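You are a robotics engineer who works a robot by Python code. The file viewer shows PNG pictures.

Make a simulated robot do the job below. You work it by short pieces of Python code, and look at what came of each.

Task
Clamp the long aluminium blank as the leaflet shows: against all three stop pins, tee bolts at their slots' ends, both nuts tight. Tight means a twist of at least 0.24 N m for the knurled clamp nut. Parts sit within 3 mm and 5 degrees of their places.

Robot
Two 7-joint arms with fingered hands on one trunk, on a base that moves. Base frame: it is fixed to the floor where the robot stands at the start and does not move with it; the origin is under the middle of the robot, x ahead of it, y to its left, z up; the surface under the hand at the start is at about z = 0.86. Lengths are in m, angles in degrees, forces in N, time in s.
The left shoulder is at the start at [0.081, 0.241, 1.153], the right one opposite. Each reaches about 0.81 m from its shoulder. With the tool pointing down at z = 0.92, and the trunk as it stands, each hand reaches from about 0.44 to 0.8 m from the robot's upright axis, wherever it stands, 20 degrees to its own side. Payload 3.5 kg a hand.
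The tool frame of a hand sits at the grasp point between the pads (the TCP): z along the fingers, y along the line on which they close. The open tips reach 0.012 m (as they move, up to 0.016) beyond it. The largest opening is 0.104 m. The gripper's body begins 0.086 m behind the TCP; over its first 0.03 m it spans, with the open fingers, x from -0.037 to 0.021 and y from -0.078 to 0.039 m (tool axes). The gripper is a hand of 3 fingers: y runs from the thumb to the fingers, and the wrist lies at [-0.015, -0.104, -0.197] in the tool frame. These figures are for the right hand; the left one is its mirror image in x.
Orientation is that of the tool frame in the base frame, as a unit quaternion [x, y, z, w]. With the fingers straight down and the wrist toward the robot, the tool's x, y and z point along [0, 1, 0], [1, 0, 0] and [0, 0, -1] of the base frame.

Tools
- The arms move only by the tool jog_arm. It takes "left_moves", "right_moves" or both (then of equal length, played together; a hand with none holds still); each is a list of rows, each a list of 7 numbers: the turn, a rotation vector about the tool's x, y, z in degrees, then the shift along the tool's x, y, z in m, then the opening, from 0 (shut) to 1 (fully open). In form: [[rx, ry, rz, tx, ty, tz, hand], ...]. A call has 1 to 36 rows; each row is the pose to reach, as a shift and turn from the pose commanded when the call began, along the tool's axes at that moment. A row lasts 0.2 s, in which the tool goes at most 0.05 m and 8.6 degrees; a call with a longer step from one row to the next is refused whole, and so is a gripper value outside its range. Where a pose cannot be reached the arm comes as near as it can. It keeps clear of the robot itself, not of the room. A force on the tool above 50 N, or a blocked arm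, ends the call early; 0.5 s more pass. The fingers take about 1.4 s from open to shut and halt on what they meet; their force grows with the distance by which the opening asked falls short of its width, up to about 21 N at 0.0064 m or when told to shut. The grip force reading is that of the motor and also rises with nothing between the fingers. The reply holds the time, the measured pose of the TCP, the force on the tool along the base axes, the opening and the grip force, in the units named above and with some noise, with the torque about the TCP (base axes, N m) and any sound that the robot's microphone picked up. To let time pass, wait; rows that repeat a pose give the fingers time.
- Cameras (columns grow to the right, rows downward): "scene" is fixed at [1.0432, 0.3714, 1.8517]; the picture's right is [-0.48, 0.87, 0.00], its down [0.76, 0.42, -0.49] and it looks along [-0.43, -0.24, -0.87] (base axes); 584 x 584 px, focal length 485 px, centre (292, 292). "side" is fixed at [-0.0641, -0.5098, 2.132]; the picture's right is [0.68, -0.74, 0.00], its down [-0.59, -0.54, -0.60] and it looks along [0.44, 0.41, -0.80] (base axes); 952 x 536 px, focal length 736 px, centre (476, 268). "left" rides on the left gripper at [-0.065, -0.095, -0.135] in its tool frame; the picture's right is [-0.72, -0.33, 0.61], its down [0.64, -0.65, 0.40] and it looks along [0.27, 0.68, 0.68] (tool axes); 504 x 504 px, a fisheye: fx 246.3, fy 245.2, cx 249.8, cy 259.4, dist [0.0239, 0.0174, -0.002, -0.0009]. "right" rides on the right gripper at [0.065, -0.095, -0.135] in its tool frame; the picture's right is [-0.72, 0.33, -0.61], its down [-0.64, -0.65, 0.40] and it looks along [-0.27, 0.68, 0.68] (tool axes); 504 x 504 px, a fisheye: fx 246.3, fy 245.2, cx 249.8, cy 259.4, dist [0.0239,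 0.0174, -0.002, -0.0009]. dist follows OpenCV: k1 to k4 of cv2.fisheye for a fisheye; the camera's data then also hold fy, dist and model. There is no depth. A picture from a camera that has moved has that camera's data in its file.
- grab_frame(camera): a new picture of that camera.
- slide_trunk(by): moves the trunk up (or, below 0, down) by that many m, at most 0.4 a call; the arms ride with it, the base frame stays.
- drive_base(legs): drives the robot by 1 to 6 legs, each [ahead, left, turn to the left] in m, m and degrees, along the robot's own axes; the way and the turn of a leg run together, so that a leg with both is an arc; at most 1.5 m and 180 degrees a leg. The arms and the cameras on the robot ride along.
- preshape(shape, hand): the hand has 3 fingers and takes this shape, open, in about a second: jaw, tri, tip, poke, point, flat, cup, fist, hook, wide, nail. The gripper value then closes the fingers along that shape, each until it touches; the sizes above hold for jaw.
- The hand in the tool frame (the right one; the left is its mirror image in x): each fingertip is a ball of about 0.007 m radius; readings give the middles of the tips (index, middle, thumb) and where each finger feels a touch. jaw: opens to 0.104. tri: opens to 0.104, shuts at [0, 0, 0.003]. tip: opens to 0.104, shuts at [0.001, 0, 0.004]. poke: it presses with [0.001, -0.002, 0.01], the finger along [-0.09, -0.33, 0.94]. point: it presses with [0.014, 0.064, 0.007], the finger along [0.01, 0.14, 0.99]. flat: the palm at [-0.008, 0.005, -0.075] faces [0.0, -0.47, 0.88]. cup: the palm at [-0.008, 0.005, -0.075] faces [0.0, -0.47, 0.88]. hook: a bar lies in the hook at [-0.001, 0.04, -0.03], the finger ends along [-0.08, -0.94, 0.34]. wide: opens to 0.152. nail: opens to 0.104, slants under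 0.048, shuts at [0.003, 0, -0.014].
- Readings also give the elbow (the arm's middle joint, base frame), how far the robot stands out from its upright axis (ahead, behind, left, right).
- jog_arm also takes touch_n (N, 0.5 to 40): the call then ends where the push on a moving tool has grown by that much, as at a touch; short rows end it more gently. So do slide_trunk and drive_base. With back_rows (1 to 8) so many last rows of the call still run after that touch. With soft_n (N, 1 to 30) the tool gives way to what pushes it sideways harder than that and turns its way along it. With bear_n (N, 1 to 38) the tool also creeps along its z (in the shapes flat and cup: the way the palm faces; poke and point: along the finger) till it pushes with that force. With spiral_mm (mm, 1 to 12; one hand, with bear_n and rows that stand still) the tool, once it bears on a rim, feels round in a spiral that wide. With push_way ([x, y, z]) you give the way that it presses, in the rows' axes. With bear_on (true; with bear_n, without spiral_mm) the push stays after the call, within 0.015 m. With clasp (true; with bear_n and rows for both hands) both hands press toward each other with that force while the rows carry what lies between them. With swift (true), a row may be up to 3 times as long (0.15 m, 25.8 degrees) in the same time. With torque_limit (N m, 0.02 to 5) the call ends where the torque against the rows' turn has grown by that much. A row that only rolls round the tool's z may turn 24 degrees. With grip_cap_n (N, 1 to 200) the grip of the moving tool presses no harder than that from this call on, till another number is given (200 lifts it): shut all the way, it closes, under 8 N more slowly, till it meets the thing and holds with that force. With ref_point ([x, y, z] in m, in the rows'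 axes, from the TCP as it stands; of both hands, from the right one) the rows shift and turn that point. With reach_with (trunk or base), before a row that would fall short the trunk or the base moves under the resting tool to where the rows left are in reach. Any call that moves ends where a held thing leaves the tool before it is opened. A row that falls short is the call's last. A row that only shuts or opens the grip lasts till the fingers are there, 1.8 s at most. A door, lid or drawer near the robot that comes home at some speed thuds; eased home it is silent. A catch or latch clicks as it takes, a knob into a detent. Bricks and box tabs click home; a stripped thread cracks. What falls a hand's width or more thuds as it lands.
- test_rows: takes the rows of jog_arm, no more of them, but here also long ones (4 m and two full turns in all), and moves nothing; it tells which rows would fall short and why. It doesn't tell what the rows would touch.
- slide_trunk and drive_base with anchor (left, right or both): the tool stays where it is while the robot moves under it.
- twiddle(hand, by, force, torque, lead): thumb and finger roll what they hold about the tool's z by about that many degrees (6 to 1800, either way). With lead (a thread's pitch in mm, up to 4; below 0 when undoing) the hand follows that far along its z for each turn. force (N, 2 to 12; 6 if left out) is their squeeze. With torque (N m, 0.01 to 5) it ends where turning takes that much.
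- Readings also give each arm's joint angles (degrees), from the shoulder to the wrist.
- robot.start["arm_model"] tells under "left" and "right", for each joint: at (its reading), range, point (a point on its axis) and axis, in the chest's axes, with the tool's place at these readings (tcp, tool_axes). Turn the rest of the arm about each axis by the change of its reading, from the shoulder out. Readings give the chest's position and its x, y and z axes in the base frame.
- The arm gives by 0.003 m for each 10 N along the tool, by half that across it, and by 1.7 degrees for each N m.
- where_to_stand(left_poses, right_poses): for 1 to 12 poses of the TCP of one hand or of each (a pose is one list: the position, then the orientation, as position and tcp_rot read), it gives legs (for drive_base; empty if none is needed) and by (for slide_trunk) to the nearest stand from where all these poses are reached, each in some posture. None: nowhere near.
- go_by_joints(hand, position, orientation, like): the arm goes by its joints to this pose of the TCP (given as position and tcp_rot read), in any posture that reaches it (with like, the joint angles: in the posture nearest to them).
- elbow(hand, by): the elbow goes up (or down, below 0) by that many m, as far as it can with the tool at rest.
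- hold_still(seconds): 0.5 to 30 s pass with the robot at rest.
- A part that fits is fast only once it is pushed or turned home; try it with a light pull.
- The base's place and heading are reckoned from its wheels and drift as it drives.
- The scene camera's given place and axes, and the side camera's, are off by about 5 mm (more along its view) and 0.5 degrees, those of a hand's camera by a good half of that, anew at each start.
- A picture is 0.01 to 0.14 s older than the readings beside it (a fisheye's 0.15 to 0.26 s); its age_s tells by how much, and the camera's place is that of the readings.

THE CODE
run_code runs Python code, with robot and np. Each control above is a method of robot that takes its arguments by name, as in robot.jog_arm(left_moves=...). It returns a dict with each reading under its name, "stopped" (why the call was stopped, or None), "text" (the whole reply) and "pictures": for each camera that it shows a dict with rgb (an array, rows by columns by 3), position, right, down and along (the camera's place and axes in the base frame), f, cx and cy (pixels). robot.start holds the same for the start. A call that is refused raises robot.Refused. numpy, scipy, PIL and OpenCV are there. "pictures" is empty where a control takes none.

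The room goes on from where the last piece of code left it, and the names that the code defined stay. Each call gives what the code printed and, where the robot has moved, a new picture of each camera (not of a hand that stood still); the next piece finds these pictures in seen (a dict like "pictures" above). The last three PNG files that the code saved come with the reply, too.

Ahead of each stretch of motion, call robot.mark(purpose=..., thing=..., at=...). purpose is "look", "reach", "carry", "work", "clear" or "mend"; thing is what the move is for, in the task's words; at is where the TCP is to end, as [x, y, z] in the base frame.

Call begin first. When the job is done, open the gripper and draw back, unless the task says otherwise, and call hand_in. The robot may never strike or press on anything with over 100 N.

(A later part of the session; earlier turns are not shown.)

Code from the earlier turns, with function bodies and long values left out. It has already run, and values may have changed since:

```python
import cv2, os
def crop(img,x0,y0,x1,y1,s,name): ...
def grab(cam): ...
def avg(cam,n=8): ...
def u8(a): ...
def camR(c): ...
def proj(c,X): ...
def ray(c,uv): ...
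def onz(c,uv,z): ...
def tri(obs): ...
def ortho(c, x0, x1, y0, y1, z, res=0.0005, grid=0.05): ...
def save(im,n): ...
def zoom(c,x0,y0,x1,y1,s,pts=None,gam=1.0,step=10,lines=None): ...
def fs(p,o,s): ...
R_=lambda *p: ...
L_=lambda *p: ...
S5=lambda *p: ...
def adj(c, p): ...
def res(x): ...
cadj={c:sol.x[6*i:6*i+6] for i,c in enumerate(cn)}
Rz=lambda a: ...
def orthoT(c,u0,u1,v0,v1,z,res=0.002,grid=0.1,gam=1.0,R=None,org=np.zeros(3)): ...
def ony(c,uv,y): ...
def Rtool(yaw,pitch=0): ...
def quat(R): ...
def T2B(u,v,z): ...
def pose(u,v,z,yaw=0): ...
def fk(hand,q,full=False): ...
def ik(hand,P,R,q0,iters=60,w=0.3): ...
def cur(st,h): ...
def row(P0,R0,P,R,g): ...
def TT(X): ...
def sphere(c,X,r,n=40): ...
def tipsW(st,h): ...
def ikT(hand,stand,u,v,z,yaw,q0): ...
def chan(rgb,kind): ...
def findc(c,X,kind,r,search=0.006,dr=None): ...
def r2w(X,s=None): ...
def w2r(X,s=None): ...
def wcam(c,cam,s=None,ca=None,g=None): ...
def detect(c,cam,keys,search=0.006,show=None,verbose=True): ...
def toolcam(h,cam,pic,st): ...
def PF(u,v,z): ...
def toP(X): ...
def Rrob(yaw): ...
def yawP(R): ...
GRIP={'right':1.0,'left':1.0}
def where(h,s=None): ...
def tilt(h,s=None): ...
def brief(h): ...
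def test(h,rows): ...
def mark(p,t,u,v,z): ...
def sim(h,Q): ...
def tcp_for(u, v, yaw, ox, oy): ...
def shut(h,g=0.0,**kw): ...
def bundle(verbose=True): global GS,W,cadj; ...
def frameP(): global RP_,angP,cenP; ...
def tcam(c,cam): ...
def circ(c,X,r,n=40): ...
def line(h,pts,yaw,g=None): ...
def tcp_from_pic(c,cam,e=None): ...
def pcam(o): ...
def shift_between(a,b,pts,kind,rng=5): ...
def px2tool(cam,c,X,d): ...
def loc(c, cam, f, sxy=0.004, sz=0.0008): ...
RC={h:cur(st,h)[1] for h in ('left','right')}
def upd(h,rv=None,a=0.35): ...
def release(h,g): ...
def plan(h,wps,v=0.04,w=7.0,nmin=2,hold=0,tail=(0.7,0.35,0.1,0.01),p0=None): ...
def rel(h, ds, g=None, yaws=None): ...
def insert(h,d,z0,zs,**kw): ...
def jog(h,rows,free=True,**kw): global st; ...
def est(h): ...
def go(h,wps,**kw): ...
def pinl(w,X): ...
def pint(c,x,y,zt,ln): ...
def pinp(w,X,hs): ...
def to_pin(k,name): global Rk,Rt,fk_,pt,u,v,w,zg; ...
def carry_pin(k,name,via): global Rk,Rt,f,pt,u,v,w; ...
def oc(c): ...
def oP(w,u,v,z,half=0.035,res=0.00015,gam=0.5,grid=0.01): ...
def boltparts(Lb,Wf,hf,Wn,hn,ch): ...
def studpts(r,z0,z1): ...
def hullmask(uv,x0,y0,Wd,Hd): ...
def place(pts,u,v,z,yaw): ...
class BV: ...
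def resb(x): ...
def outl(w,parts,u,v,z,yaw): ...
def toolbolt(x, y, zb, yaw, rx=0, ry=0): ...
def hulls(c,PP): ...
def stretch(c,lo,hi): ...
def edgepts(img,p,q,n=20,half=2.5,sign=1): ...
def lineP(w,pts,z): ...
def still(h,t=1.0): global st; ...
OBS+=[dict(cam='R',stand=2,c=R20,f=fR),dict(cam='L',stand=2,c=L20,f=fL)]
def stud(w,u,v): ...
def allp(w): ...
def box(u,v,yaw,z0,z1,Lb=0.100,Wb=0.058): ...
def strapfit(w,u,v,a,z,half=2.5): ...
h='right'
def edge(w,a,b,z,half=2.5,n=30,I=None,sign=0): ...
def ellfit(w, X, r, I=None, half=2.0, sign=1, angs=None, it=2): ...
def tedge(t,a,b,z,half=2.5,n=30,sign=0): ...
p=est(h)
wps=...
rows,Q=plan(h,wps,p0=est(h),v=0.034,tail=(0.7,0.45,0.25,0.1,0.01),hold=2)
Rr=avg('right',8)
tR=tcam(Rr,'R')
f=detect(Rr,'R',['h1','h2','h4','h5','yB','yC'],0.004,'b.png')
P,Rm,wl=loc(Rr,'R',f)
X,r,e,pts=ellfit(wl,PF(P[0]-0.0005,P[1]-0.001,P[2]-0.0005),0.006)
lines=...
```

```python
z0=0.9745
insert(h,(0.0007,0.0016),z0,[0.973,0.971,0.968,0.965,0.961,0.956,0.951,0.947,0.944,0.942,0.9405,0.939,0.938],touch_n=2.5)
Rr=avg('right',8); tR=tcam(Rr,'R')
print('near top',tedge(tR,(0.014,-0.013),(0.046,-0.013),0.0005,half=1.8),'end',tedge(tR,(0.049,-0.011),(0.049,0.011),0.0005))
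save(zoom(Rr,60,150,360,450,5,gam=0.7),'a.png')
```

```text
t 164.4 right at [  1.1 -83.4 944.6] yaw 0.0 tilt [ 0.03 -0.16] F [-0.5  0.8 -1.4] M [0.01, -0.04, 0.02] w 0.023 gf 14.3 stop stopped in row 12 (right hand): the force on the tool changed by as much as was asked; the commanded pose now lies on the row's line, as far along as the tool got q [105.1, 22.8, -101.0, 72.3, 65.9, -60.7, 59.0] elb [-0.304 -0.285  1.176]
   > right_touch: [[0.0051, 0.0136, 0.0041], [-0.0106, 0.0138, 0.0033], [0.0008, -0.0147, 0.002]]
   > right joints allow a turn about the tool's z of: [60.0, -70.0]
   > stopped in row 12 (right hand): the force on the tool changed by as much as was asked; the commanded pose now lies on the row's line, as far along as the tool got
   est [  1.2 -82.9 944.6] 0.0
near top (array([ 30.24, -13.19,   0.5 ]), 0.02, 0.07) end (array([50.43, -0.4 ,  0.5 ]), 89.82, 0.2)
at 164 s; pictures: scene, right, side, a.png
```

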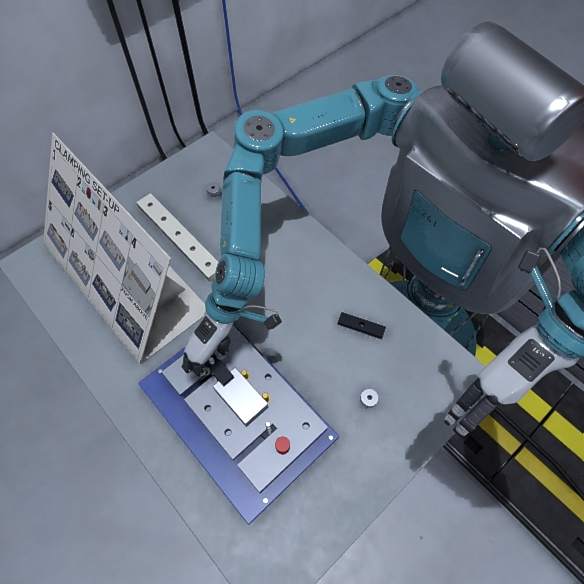

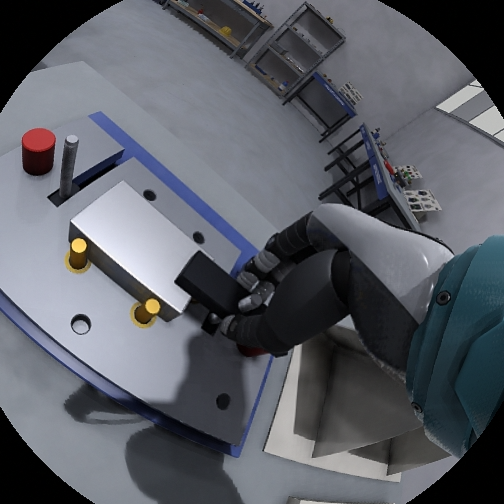

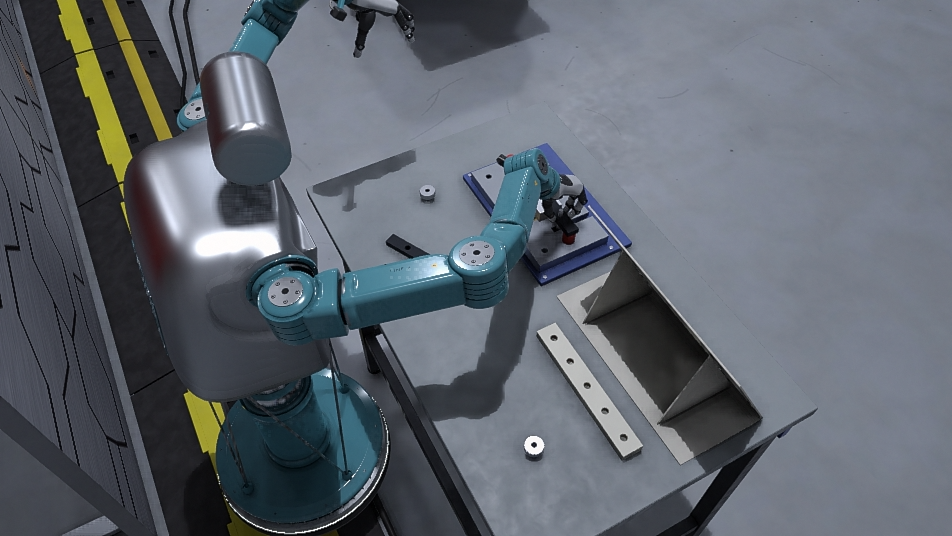

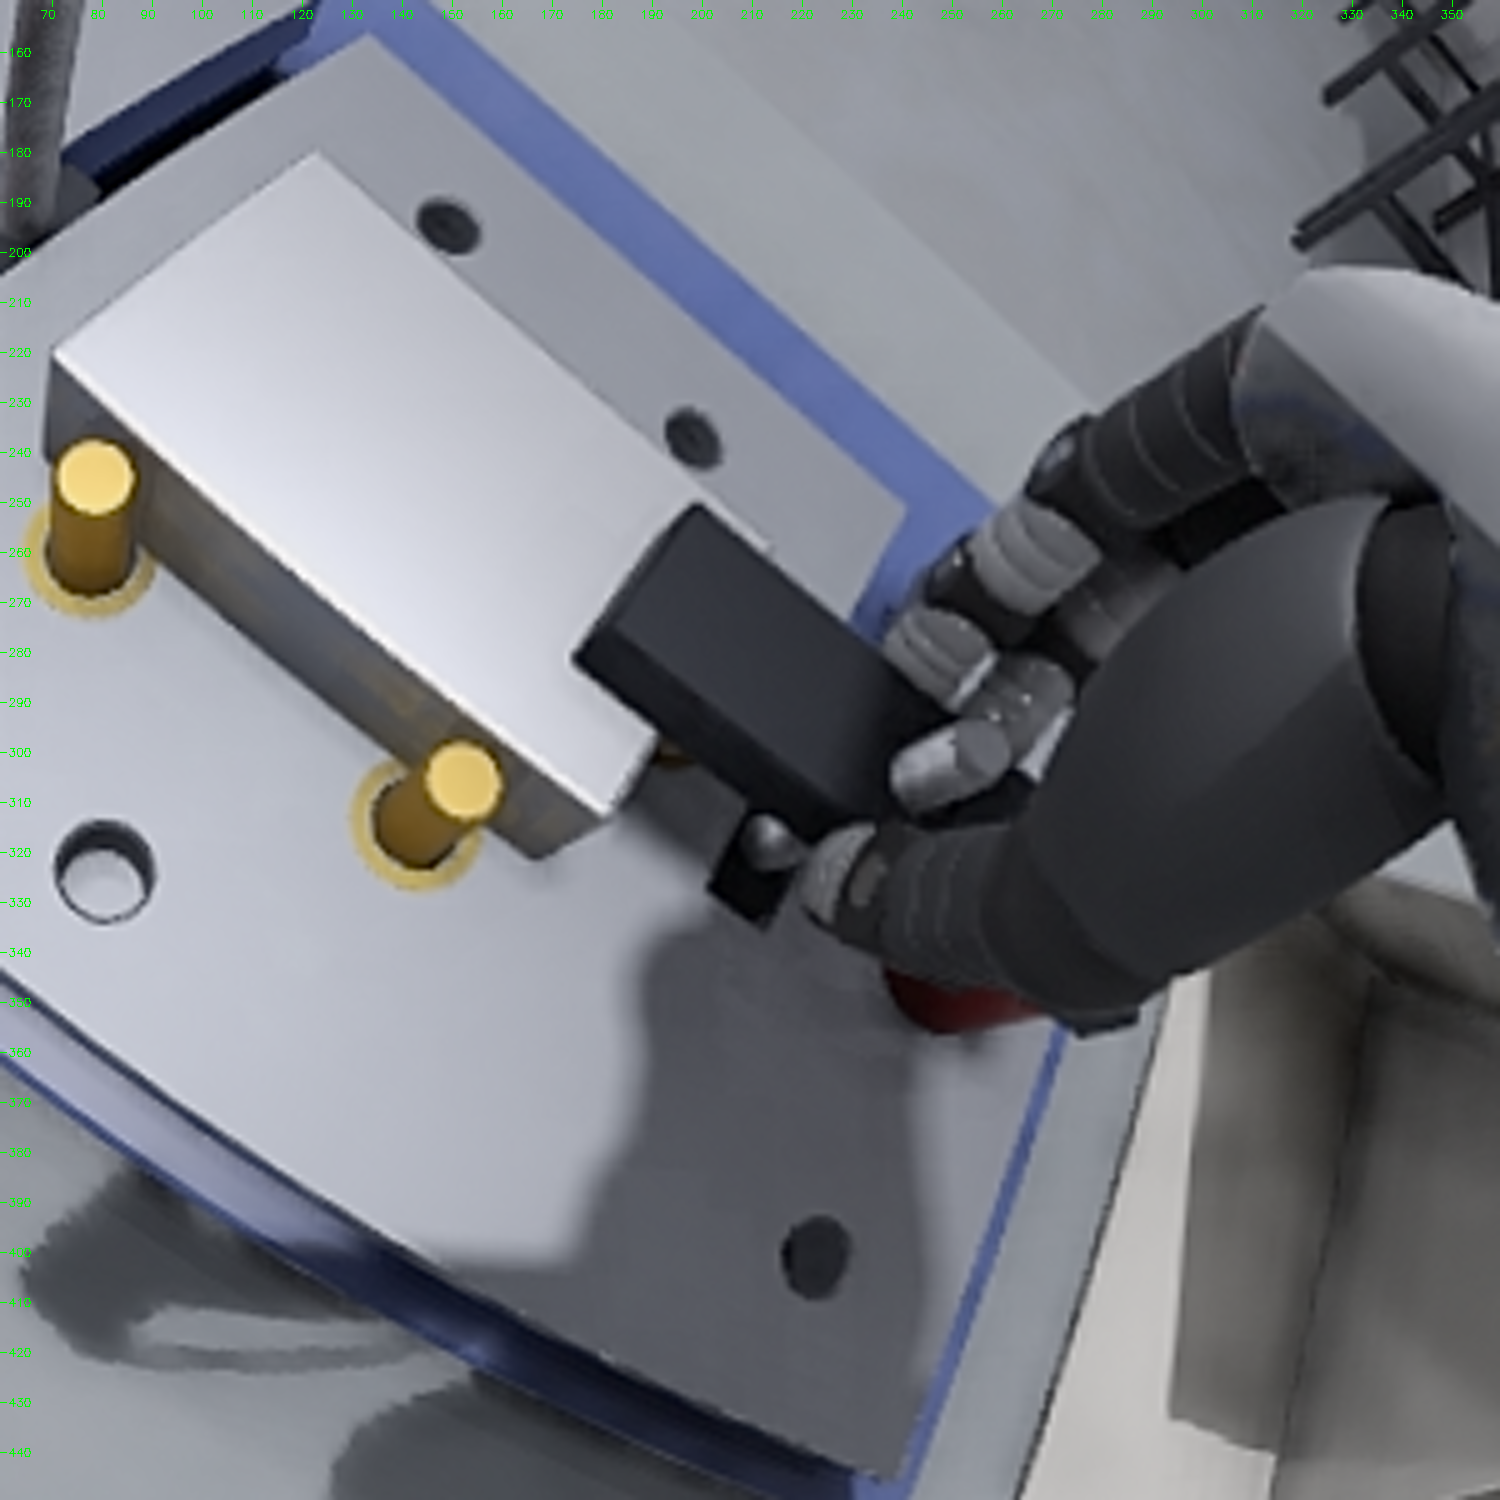

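```python
Rr=avg('right',10); D=avg('side',16); S=avg('scene',16)
f=detect(Rr,'R',['h1','h2','h4','h5','yB','yC'],0.004,None,verbose=False)
P,Rm,wl=loc(Rr,'R',f); print('TCP',P*1000,'yaw',np.degrees(np.arctan2(Rm[1,1],Rm[0,1])),'tilt',np.degrees(Rm[:2,2]))
tR=tcam(Rr,'R')
print('far top',tedge(tR,(0.03,0.013),(0.046,0.013),0.0005))
print('near top',tedge(tR,(0.014,-0.013),(0.046,-0.013),0.0005,half=1.8))
print('near bot',tedge(tR,(0.036,-0.014),(0.047,-0.014),0.0128))
wD=wcam(D,'D'); c=proj(wD,PF(0,-0.1,0.93)); print(c)
save(zoom(D,int(c[0])-40,int(c[1])-35,int(c[0])+40,int(c[1])+35,14,gam=0.7,lines=[circ(wD,PF(0,-0.124,z),0.013) for z in (0.9,0.928)]),'b.png')
save(zoom(Rr,160,240,290,370,10,gam=0.5,lines=[circ(wl,PF(0,-0.084,z),0.005) for z in (0.9,0.957)]),'a.png')
```

```text
loc shift mm [-0. -0. -0.] res 0.6
TCP [  0.837  -83.0564 943.178 ] yaw -0.12746565629430393 tilt [ 0.0087 -0.1451]
far top (array([38.08, 12.6 ,  0.5 ]), 0.38, 0.09)
near top (array([ 30.24, -13.2 ,   0.5 ]), 0.01, 0.07)
near bot (array([ 41.57, -14.69,  12.8 ]), 0.25, 0.09)
[563.1902 223.2266]
at 164 s; pictures: b.png, a.png
```

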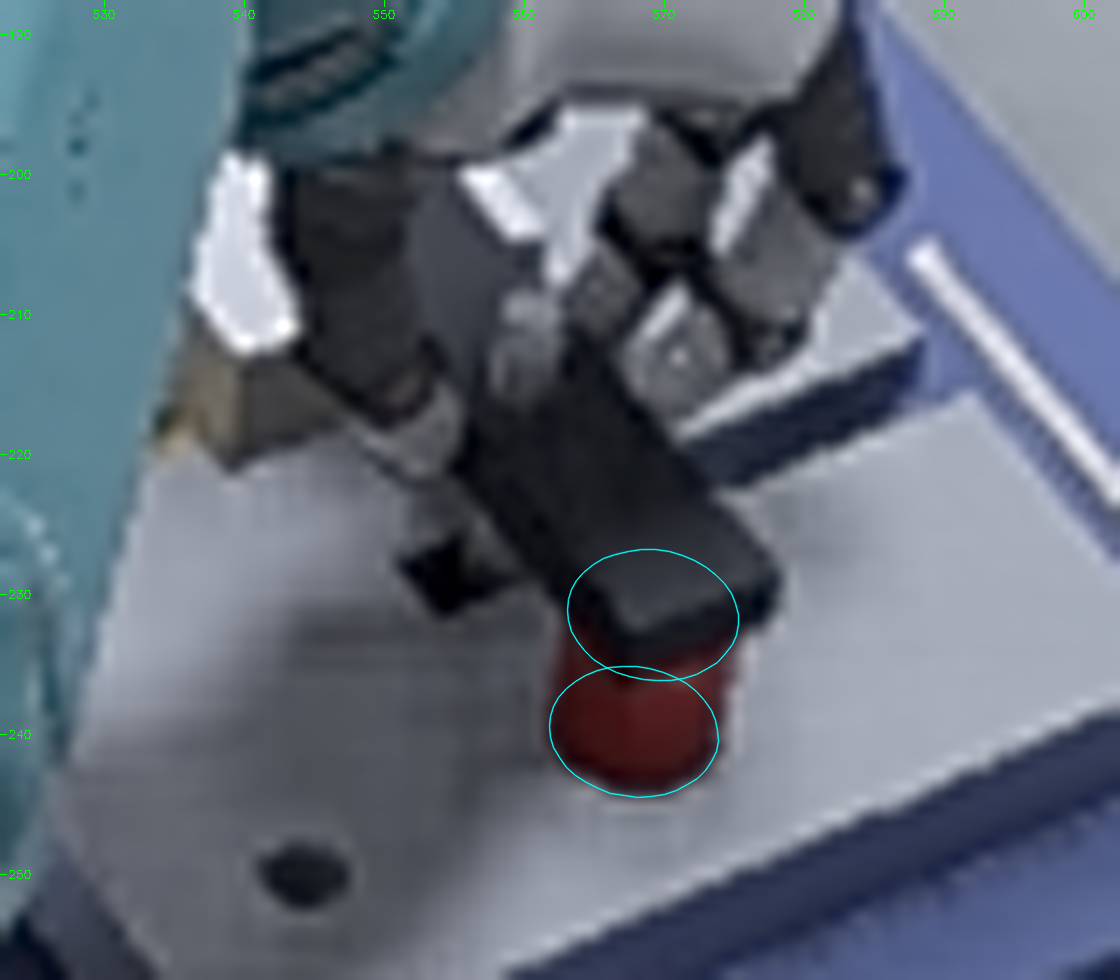

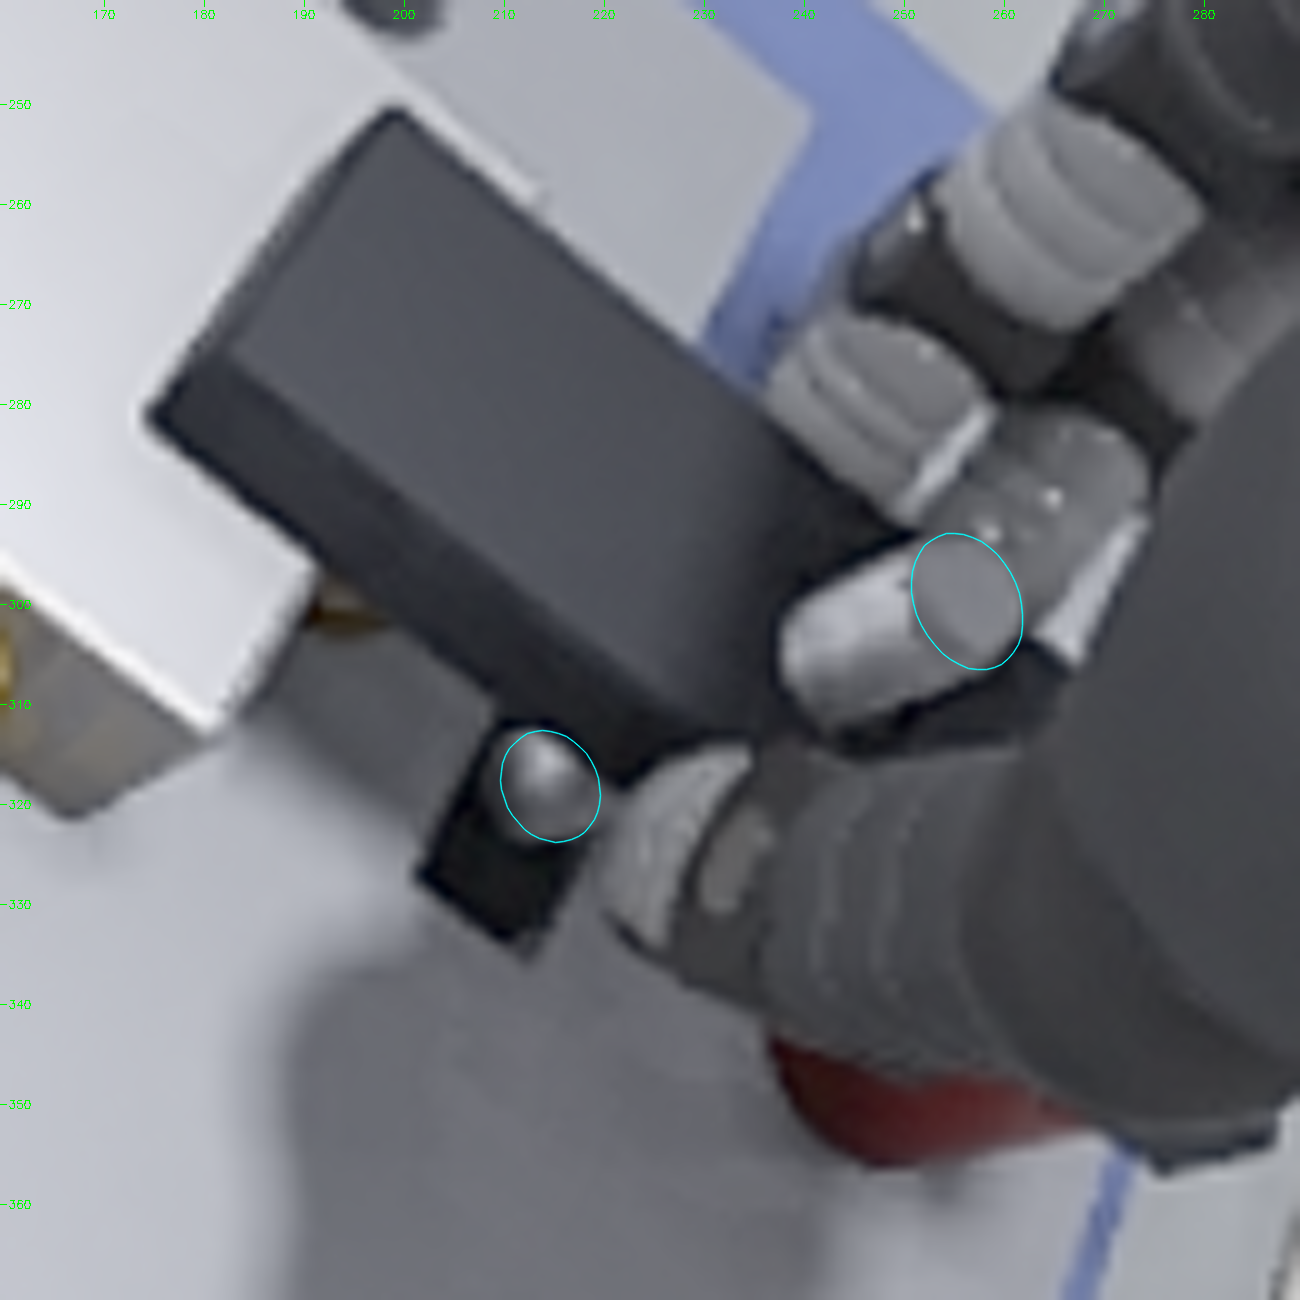

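```python
print(GRIP, est('left'), yawP(RC['left']))
wpsL=[(-0.24,0.22,1.08,6,0.8),(-0.29,0.09,0.96,20,0.55),(-0.307,0.0401,0.897,27.1,0.45)]
rowsL,QL=plan('left',wpsL,p0=est('left'),v=0.04,tail=(0.7,0.45,0.25,0.1,0.01),hold=2)
print(robot.test_rows(left_moves=rowsL)['text'][:600]); sim('left',QL[::2]); sim('left',np.array([QL[-1],[-0.307,0.0401,0.873,27.1,0.45]]))
for yw in (-10,-25):
    wpsR=[(0.001,-0.083,0.972,0,0.45),(-0.03,-0.088,0.985,-1,0.45),(-0.17,-0.17,0.98,yw*0.4,0.5),(-0.27,-0.38,0.95,yw*0.85,0.55),(-0.3003,-0.4861,0.92,yw,0.6)]
    rowsR,QR=plan('right',wpsR,p0=est('right'),v=0.042,tail=(0.7,0.45,0.25,0.1,0.01),hold=2)
    test('right',rowsR); sim('right',QR[::3])
print(robot.start['arm_model']['left'])
```

```text
{'right': 0.0, 'left': 1.0} [-0.2119  0.302   1.2014] 0.11098723046873715
every row is in reach
left fingertips at the last pose, as now bent (base frame): [[0.623, 0.281, 0.893], [0.621, 0.298, 0.892], [0.506, 0.271, 0.894]]
[ 110.   52.  -53.  114.   81. -111.   56.] 0.0 elb [-0.4    0.508  1.206] wr [-0.319  0.308  1.384] 0.363
[ 108.   51.  -61.  126.   78. -106.   70.] 0.0 elb [-0.395  0.506  1.195] wr [-0.332  0.266  1.325] 0.317
[ 107.   45.  -71.  133.   73. -106.   88.] 0.0 elb [-0.37   0.481  1.191] wr [-0.349  0.212  1.266] 0.283
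[ 108.   32.  -83.  136.   69. -108.  110.] 0.0 elb [-0.331  0.424  1.194] wr [-0.37   0.147  1.216] 0.273
[ 108.   17.  -93.  131.   68. -109.  129.] 0.0 elb [-0.303  0.345  1.192] wr [-0.39   0.08   1.167] 0.292
[ 106.    4. -101.  124.   67. -108.  142.] 0.0 elb [-0.295  0.281  1.176] wr [-0.402  0.029  1.119] 0.324
[ 105.   -0. -104.  120.   67. -106.  147.] 0.0 elb [-0.296  0.256  1.172] wr [-0.406  0.009  1.098] 0.34
[ 106.   -2. -106.  119.   68. -104.  148.] 0.0 elb [-0.297  0.25   1.177] wr [-0.407  0.006  1.094] 0.343
[  96.    1.  -99.  119.   60. -115.  142.] 0.0003 elb [-0.296  0.261  1.125] wr [-0.407  0.006  1.094] 0.343
[  96.   -0. -104.  118.   59. -111.  145.] 0.0 elb [-0.297  0.257  1.125] wr [-0.407  0.006  1.07 ] 0.348
20 rows: every row is in reach
[106.  23. -99.  72.  67. -63.  57.] 0.0 elb [-0.309 -0.287  1.177] wr [-0.103 -0.098  1.161] 0.503
[111.  40. -99. 105.  62. -74.  74.] 0.0 elb [-0.349 -0.366  1.195] wr [-0.204 -0.127  1.181] 0.399
[112.  62. -99. 130.  60. -77.  76.] 0.0 elb [-0.433 -0.45   1.182] wr [-0.297 -0.205  1.175] 0.3
[111.  89. -99. 136.  60. -70.  59.] 0.0 elb [-0.562 -0.497  1.153] wr [-0.351 -0.313  1.159] 0.272
[107. 108. -99. 128.  67. -58.  34.] 0.0 elb [-0.663 -0.491  1.139] wr [-0.391 -0.426  1.136] 0.309
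[104. 112. -99. 119.  73. -51.  22.] 0.0 elb [-0.684 -0.486  1.14 ] wr [-0.405 -0.479  1.119] 0.343
20 rows: every row is in reach
[106.  23. -99.  72.  67. -63.  57.] 0.0 elb [-0.309 -0.287  1.177] wr [-0.103 -0.098  1.161] 0.503
[111.  39. -99. 105.  62. -75.  76.] 0.0 elb [-0.347 -0.363  1.196] wr [-0.205 -0.123  1.181] 0.399
[113.  60. -99. 130.  59. -83.  85.] 0.0 elb [-0.422 -0.442  1.185] wr [-0.297 -0.192  1.175] 0.3
[ 111.   86. -100.  137.   56.  -78.   74.] 0.0 elb [-0.544 -0.494  1.157] wr [-0.349 -0.293  1.159] 0.265
[ 108.  106. -100.  131.   57.  -66.   55.] 0.0 elb [-0.651 -0.493  1.139] wr [-0.387 -0.401  1.136] 0.293
[ 105.  111. -100.  124.   59.  -58.   46.] 0.0 elb [-0.677 -0.487  1.14 ] wr [-0.4   -0.452  1.119] 0.324
{'at': [107.7, 49.46, -46.59, 111.65, 79.08, -115.17, 52.63], 'range': [[-66.0, 170.0], [-23.0, 147.0], [-147.0, 147.0], [2.0, 144.0], [-164.0, 164.0], [-115.0, 115.0], [-172.0, 172.0]], 'point': [[0.02, 0.1735, 0.0], [0.02, 0.2405, 0.0], [0.076, 0.3093, 0.0179], [0.2159, 0.4562, 0.0832], [0.2417, 0.4074, 0.1588], [0.2542, 0.2712, 0.2898], [0.2943, 0.2712, 0.2521]], 'axis': [[0.0, -1.0, 0.0], [-0.3041, 0.0, 0.9527], [-0.6192, -0.7599, -0.1976], [0.7184, -0.4467, -0.5333], [-0.0661, 0.7193, -0.6916], [-0.5438, -0.6071, -0.5794], [-0.729, -0.0002, 0.6845]], 'slides': [False, False, False, False, False, False, False], 'tcp': [0.3907, 0.2561, 0.1132], 'tool_axes': [[-0.0003, 1.0, -0.0001], [0.9854, 0.0003, 0.1703], [0.1703, 0.0, -0.9854]]}
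at 164 s; pictures: scene, side
```

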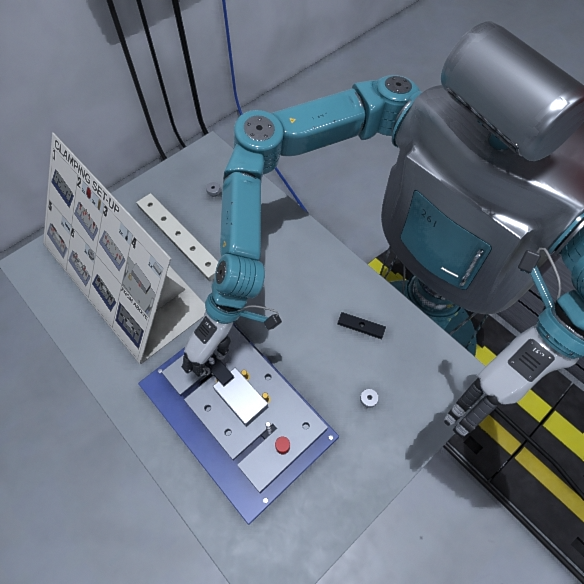

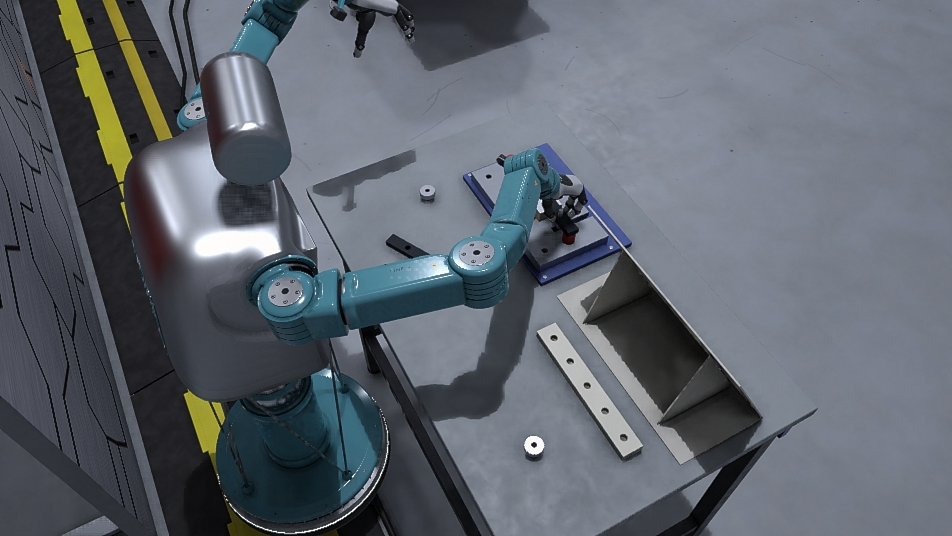

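```python
mark('clear','clamp strap (right)',0,-0.084,0.975)
release('right',0.42)
mark('reach','knurled clamp nut (right)',-0.3003,-0.4861,0.92)
p=est('right')
wpsR=[(p[0],p[1],0.970,0,0.42),(-0.03,-0.088,0.987,-0.5,0.44),(-0.17,-0.175,0.98,-3,0.5),(-0.27,-0.38,0.95,-6,0.56),(-0.3003,-0.4861,0.915,-7,0.6)]
go('right',wpsR,v=0.042,tail=(0.7,0.45,0.25,0.1,0.01),hold=2)
Rr=avg('right',8); S=avg('scene',12); D=avg('side',12); wR=wcam(Rr,'R')
save(np.hstack([zoom(Rr,150,250,270,370,8,gam=0.8),cv2.resize(oP(wR,-0.3003,-0.4861,0.882,half=0.035,res=0.0001,gam=0.8),(960,960))]),'a.png')
save(np.hstack([oP(wcam(S,'S'),0,-0.07,0.942,half=0.08,res=0.00018,gam=0.6),oP(wcam(D,'D'),0,-0.07,0.942,half=0.08,res=0.00018,gam=0.6)]),'b.png')
```

```text
t 165.8 right at [  1.2 -83.4 944.6] yaw 0.0 tilt [ 0.03 -0.16] F [1.1 0.6 0.7] M [0.01, -0.01, -0.02] w 0.0425 gf 0.1 stop None q [105.0, 22.7, -100.9, 72.2, 65.9, -60.7, 58.9] elb [-0.304 -0.285  1.176]
   > left_mean force: [0.12, -0.09, 0.0]
   > right_mean force: [0.09, 0.24, -0.58]
   > right joints allow a turn about the tool's z of: [60.0, -70.0]
   est [  1.2 -83.  944.6] 0.0
20 rows: every row is in reach
t 169.8 right at [-300.  -485.9  916.2] yaw -6.9 tilt [-0.16 -0.02] F [0.5 1.2 0.2] M [0.02, -0.02, 0.01] w 0.0618 gf 0.1 stop None q [111.9, 113.4, -105.0, 117.5, 75.0, -52.6, 15.0] elb [-0.684 -0.484  1.12 ]
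   > left_mean force: [0.08, 0.0, 0.03]
   > right_mean force: [0.33, 0.45, 0.15]
   > right joints allow a turn about the tool's z of: [150.0, -180.0]
   est [-300.2 -486.   915.7] -7.0
at 170 s; pictures: scene, right, side, a.png, b.png
```

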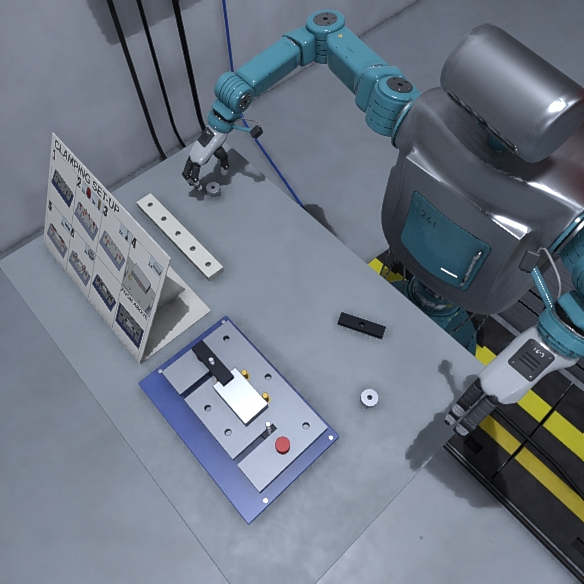

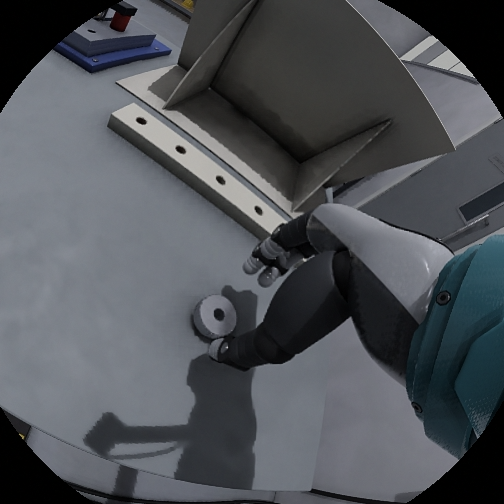

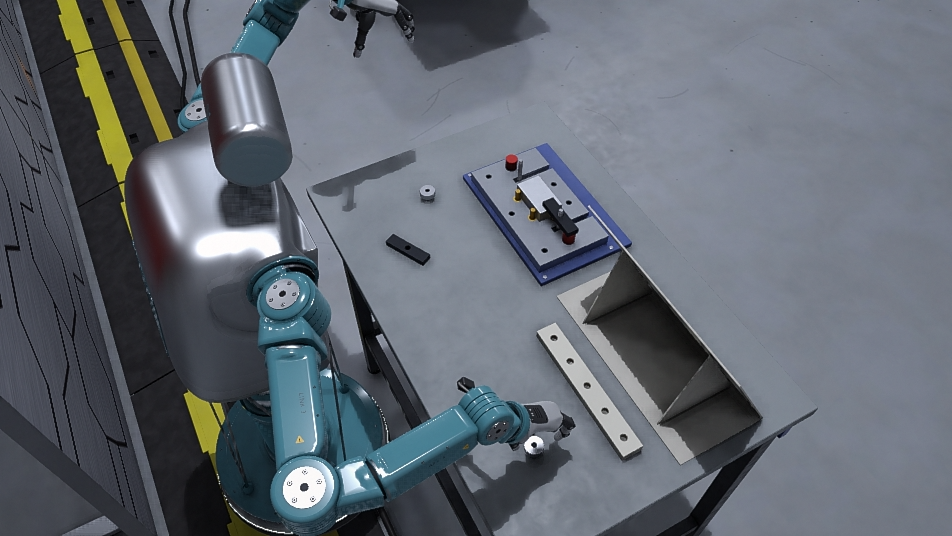

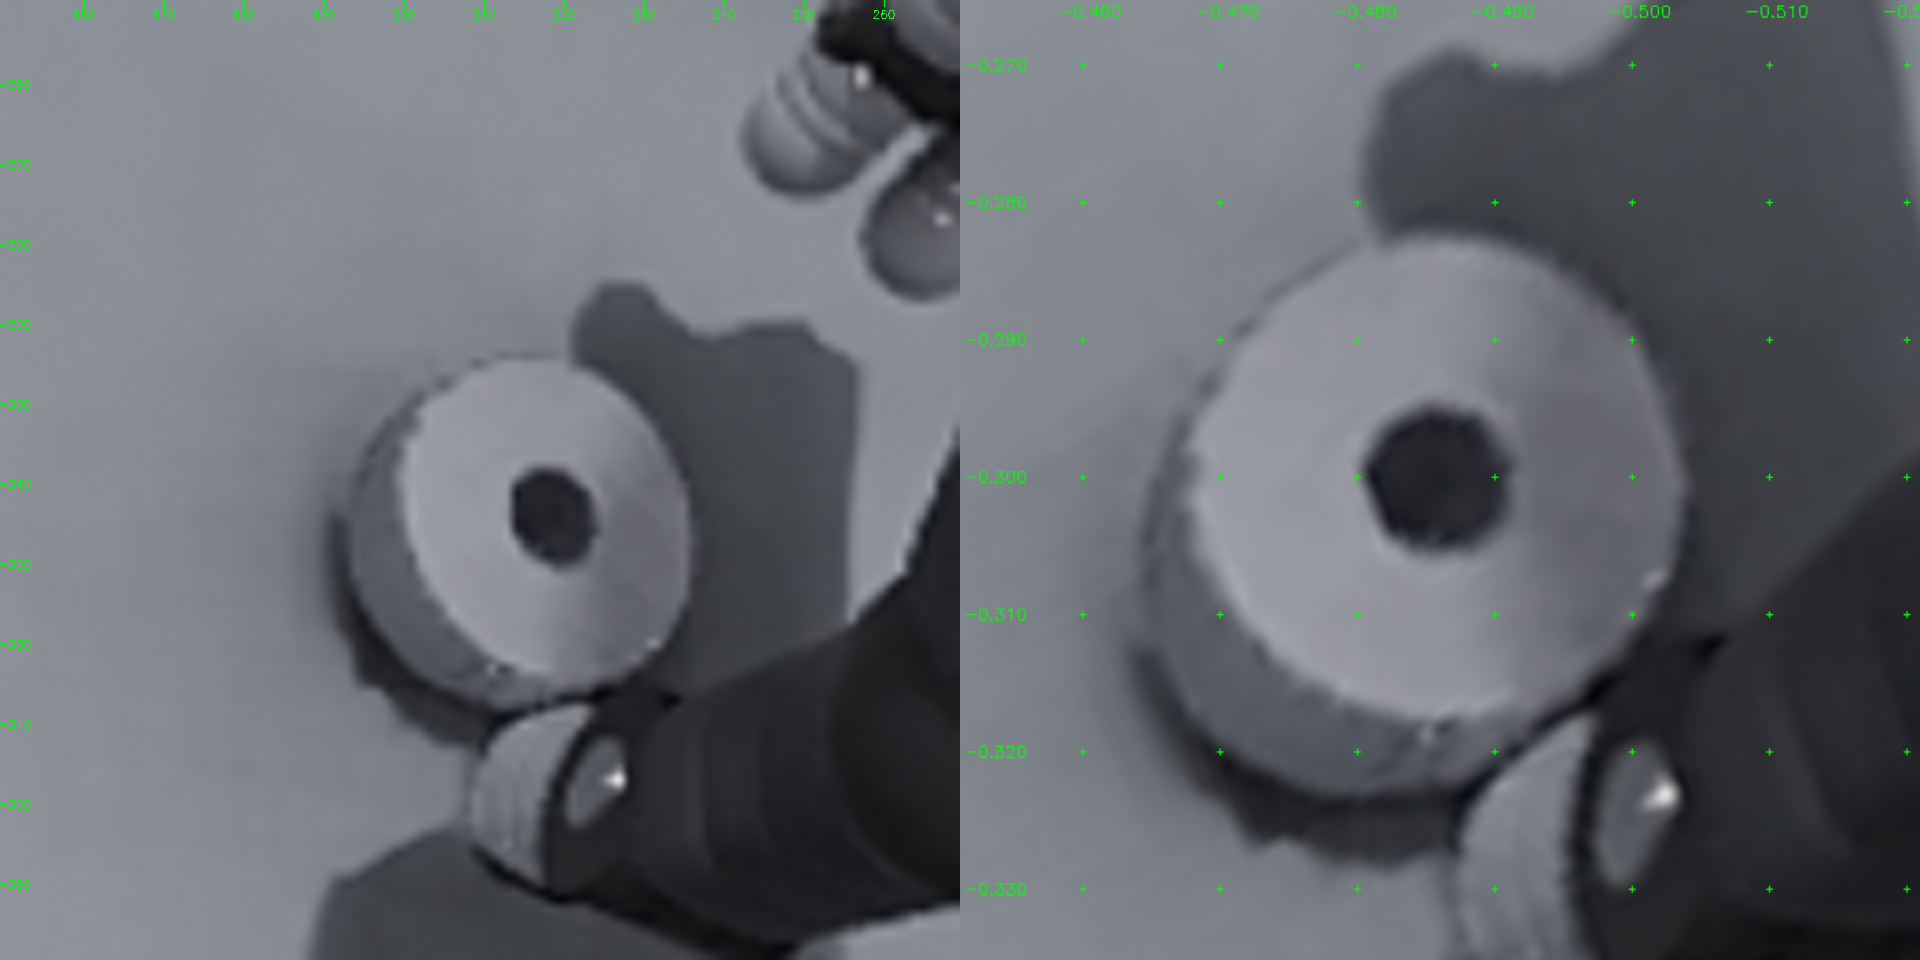

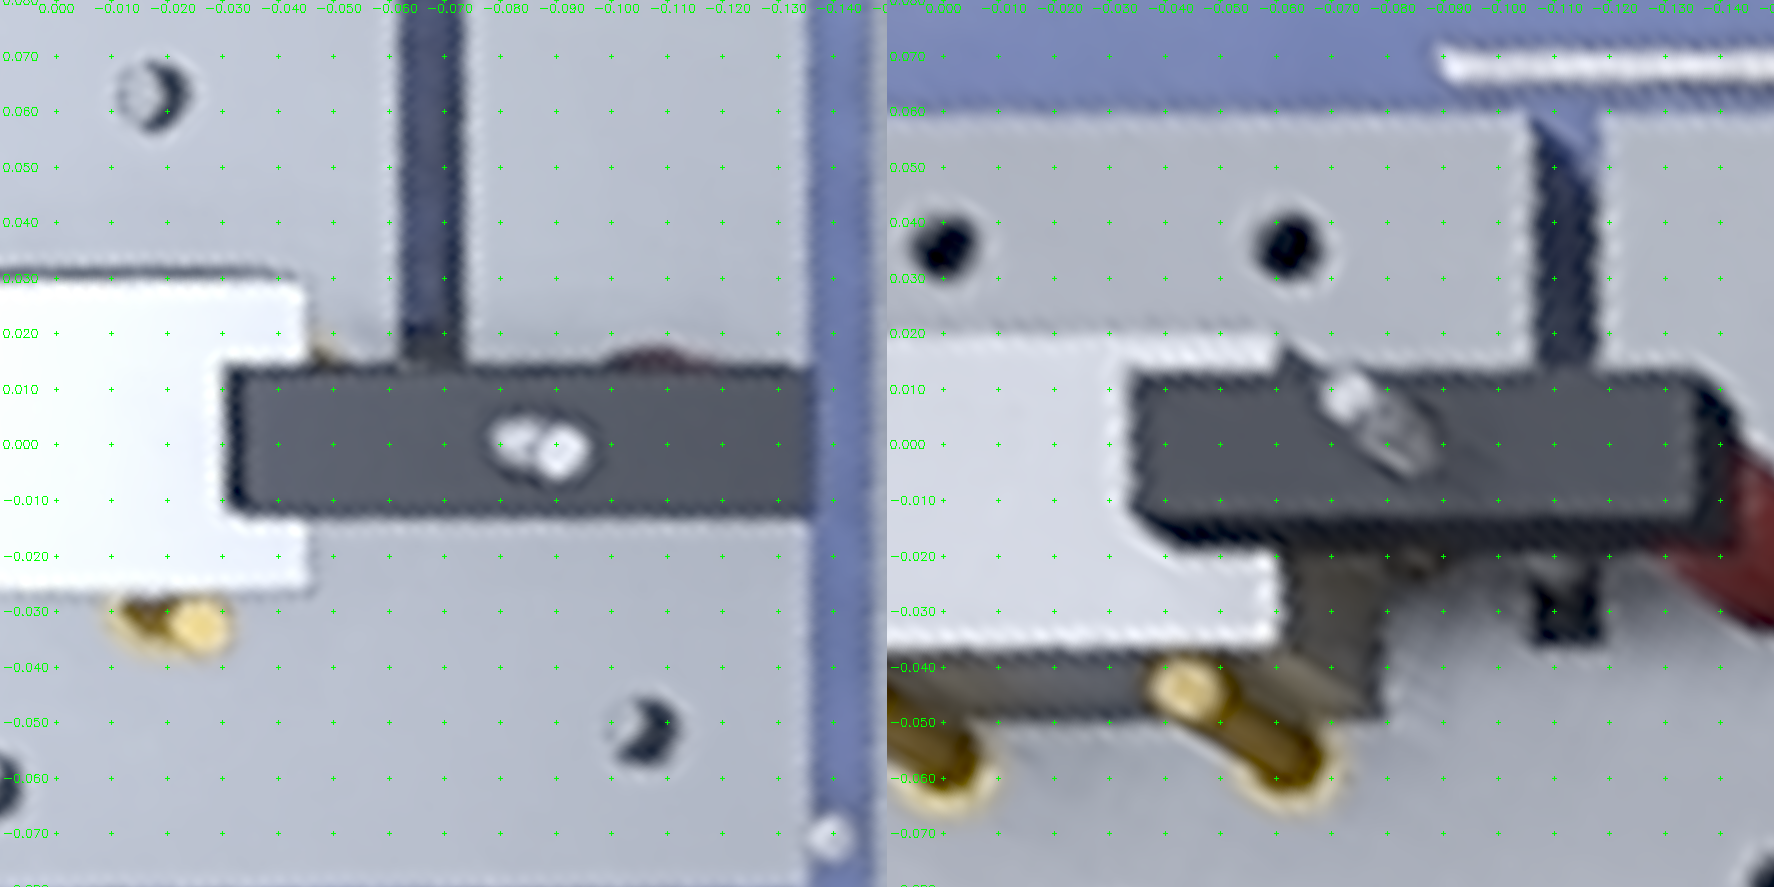

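```python
nutR_pic=Rr
Lhigh=avg('left',8)
h='left'
mark('reach','clamp strap (left)',-0.307,0.0401,0.873)
go(h,wpsL,v=0.04,tail=(0.7,0.45,0.25,0.1,0.01),hold=2)
L=avg('left',8); wL=wcam(L,'L')
save(np.hstack([zoom(L,150,200,390,440,4,gam=0.7),cv2.resize(oP(wL,-0.307,0.0401,0.8735,half=0.065,res=0.00015),(960,960))]),'a.png')
save(zoom(L,0,0,504,504,3,gam=0.8),'b.png')
print(cadj); print([(o['cam'],o['stand'],len(o['f'])) for o in OBS])
```

```text
17 rows: every row is in reach
t 173.3 left at [-309.    40.9  895.3] yaw 27.4 tilt [-0.06  0.15] F [-0.9  0.3  0.2] M [-0.02, 0.0, 0.0] w 0.0455 gf 0.1 stop None q [105.4, -1.7, -106.0, 119.2, 67.6, -104.9, 147.9] elb [-0.297  0.249  1.176]
   > left_mean force: [-0.41, -0.12, 0.66]
   > right_mean force: [0.08, -0.07, 0.02]
   > left joints allow a turn about the tool's z of: [120.0, -30.0]
   est [-308.1   40.5  896.1] 27.2
{'S': array([-0.0011, -0.002 ,  0.0065,  0.007 , -0.0016,  0.0022]), 'D': array([-0.0026,  0.0028, -0.0026, -0.0033,  0.0024,  0.0085]), 'R': array([-0.0007,  0.0015, -0.0053,  0.002 , -0.0013, -0.0048]), 'L': array([ 0.0017,  0.0014,  0.0005, -0.0014,  0.0008,  0.0036])}
[('S', 0, 28), ('D', 0, 28), ('R', 0, 23), ('L', 0, 20), ('R', 1, 10), ('L', 1, 5), ('R', 1, 6), ('R', 1, 3), ('R', 1, 3), ('R', 1, 3), ('R', 1, 4), ('R', 1, 2), ('R', 1, 2), ('R', 1, 3), ('R', 1, 3), ('R', 1, 3), ('R', 1, 3), ('R', 1, 4), ('R', 1, 2), ('R', 1, 3), ('R', 1, 4), ('R', 1, 2), ('R', 1, 2), ('R', 2, 4), ('L', 2, 8), ('R', 2, 4), ('R', 2, 4), ('R', 2, 4)]
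at 173 s; pictures: scene, left, side, a.png, b.png
```

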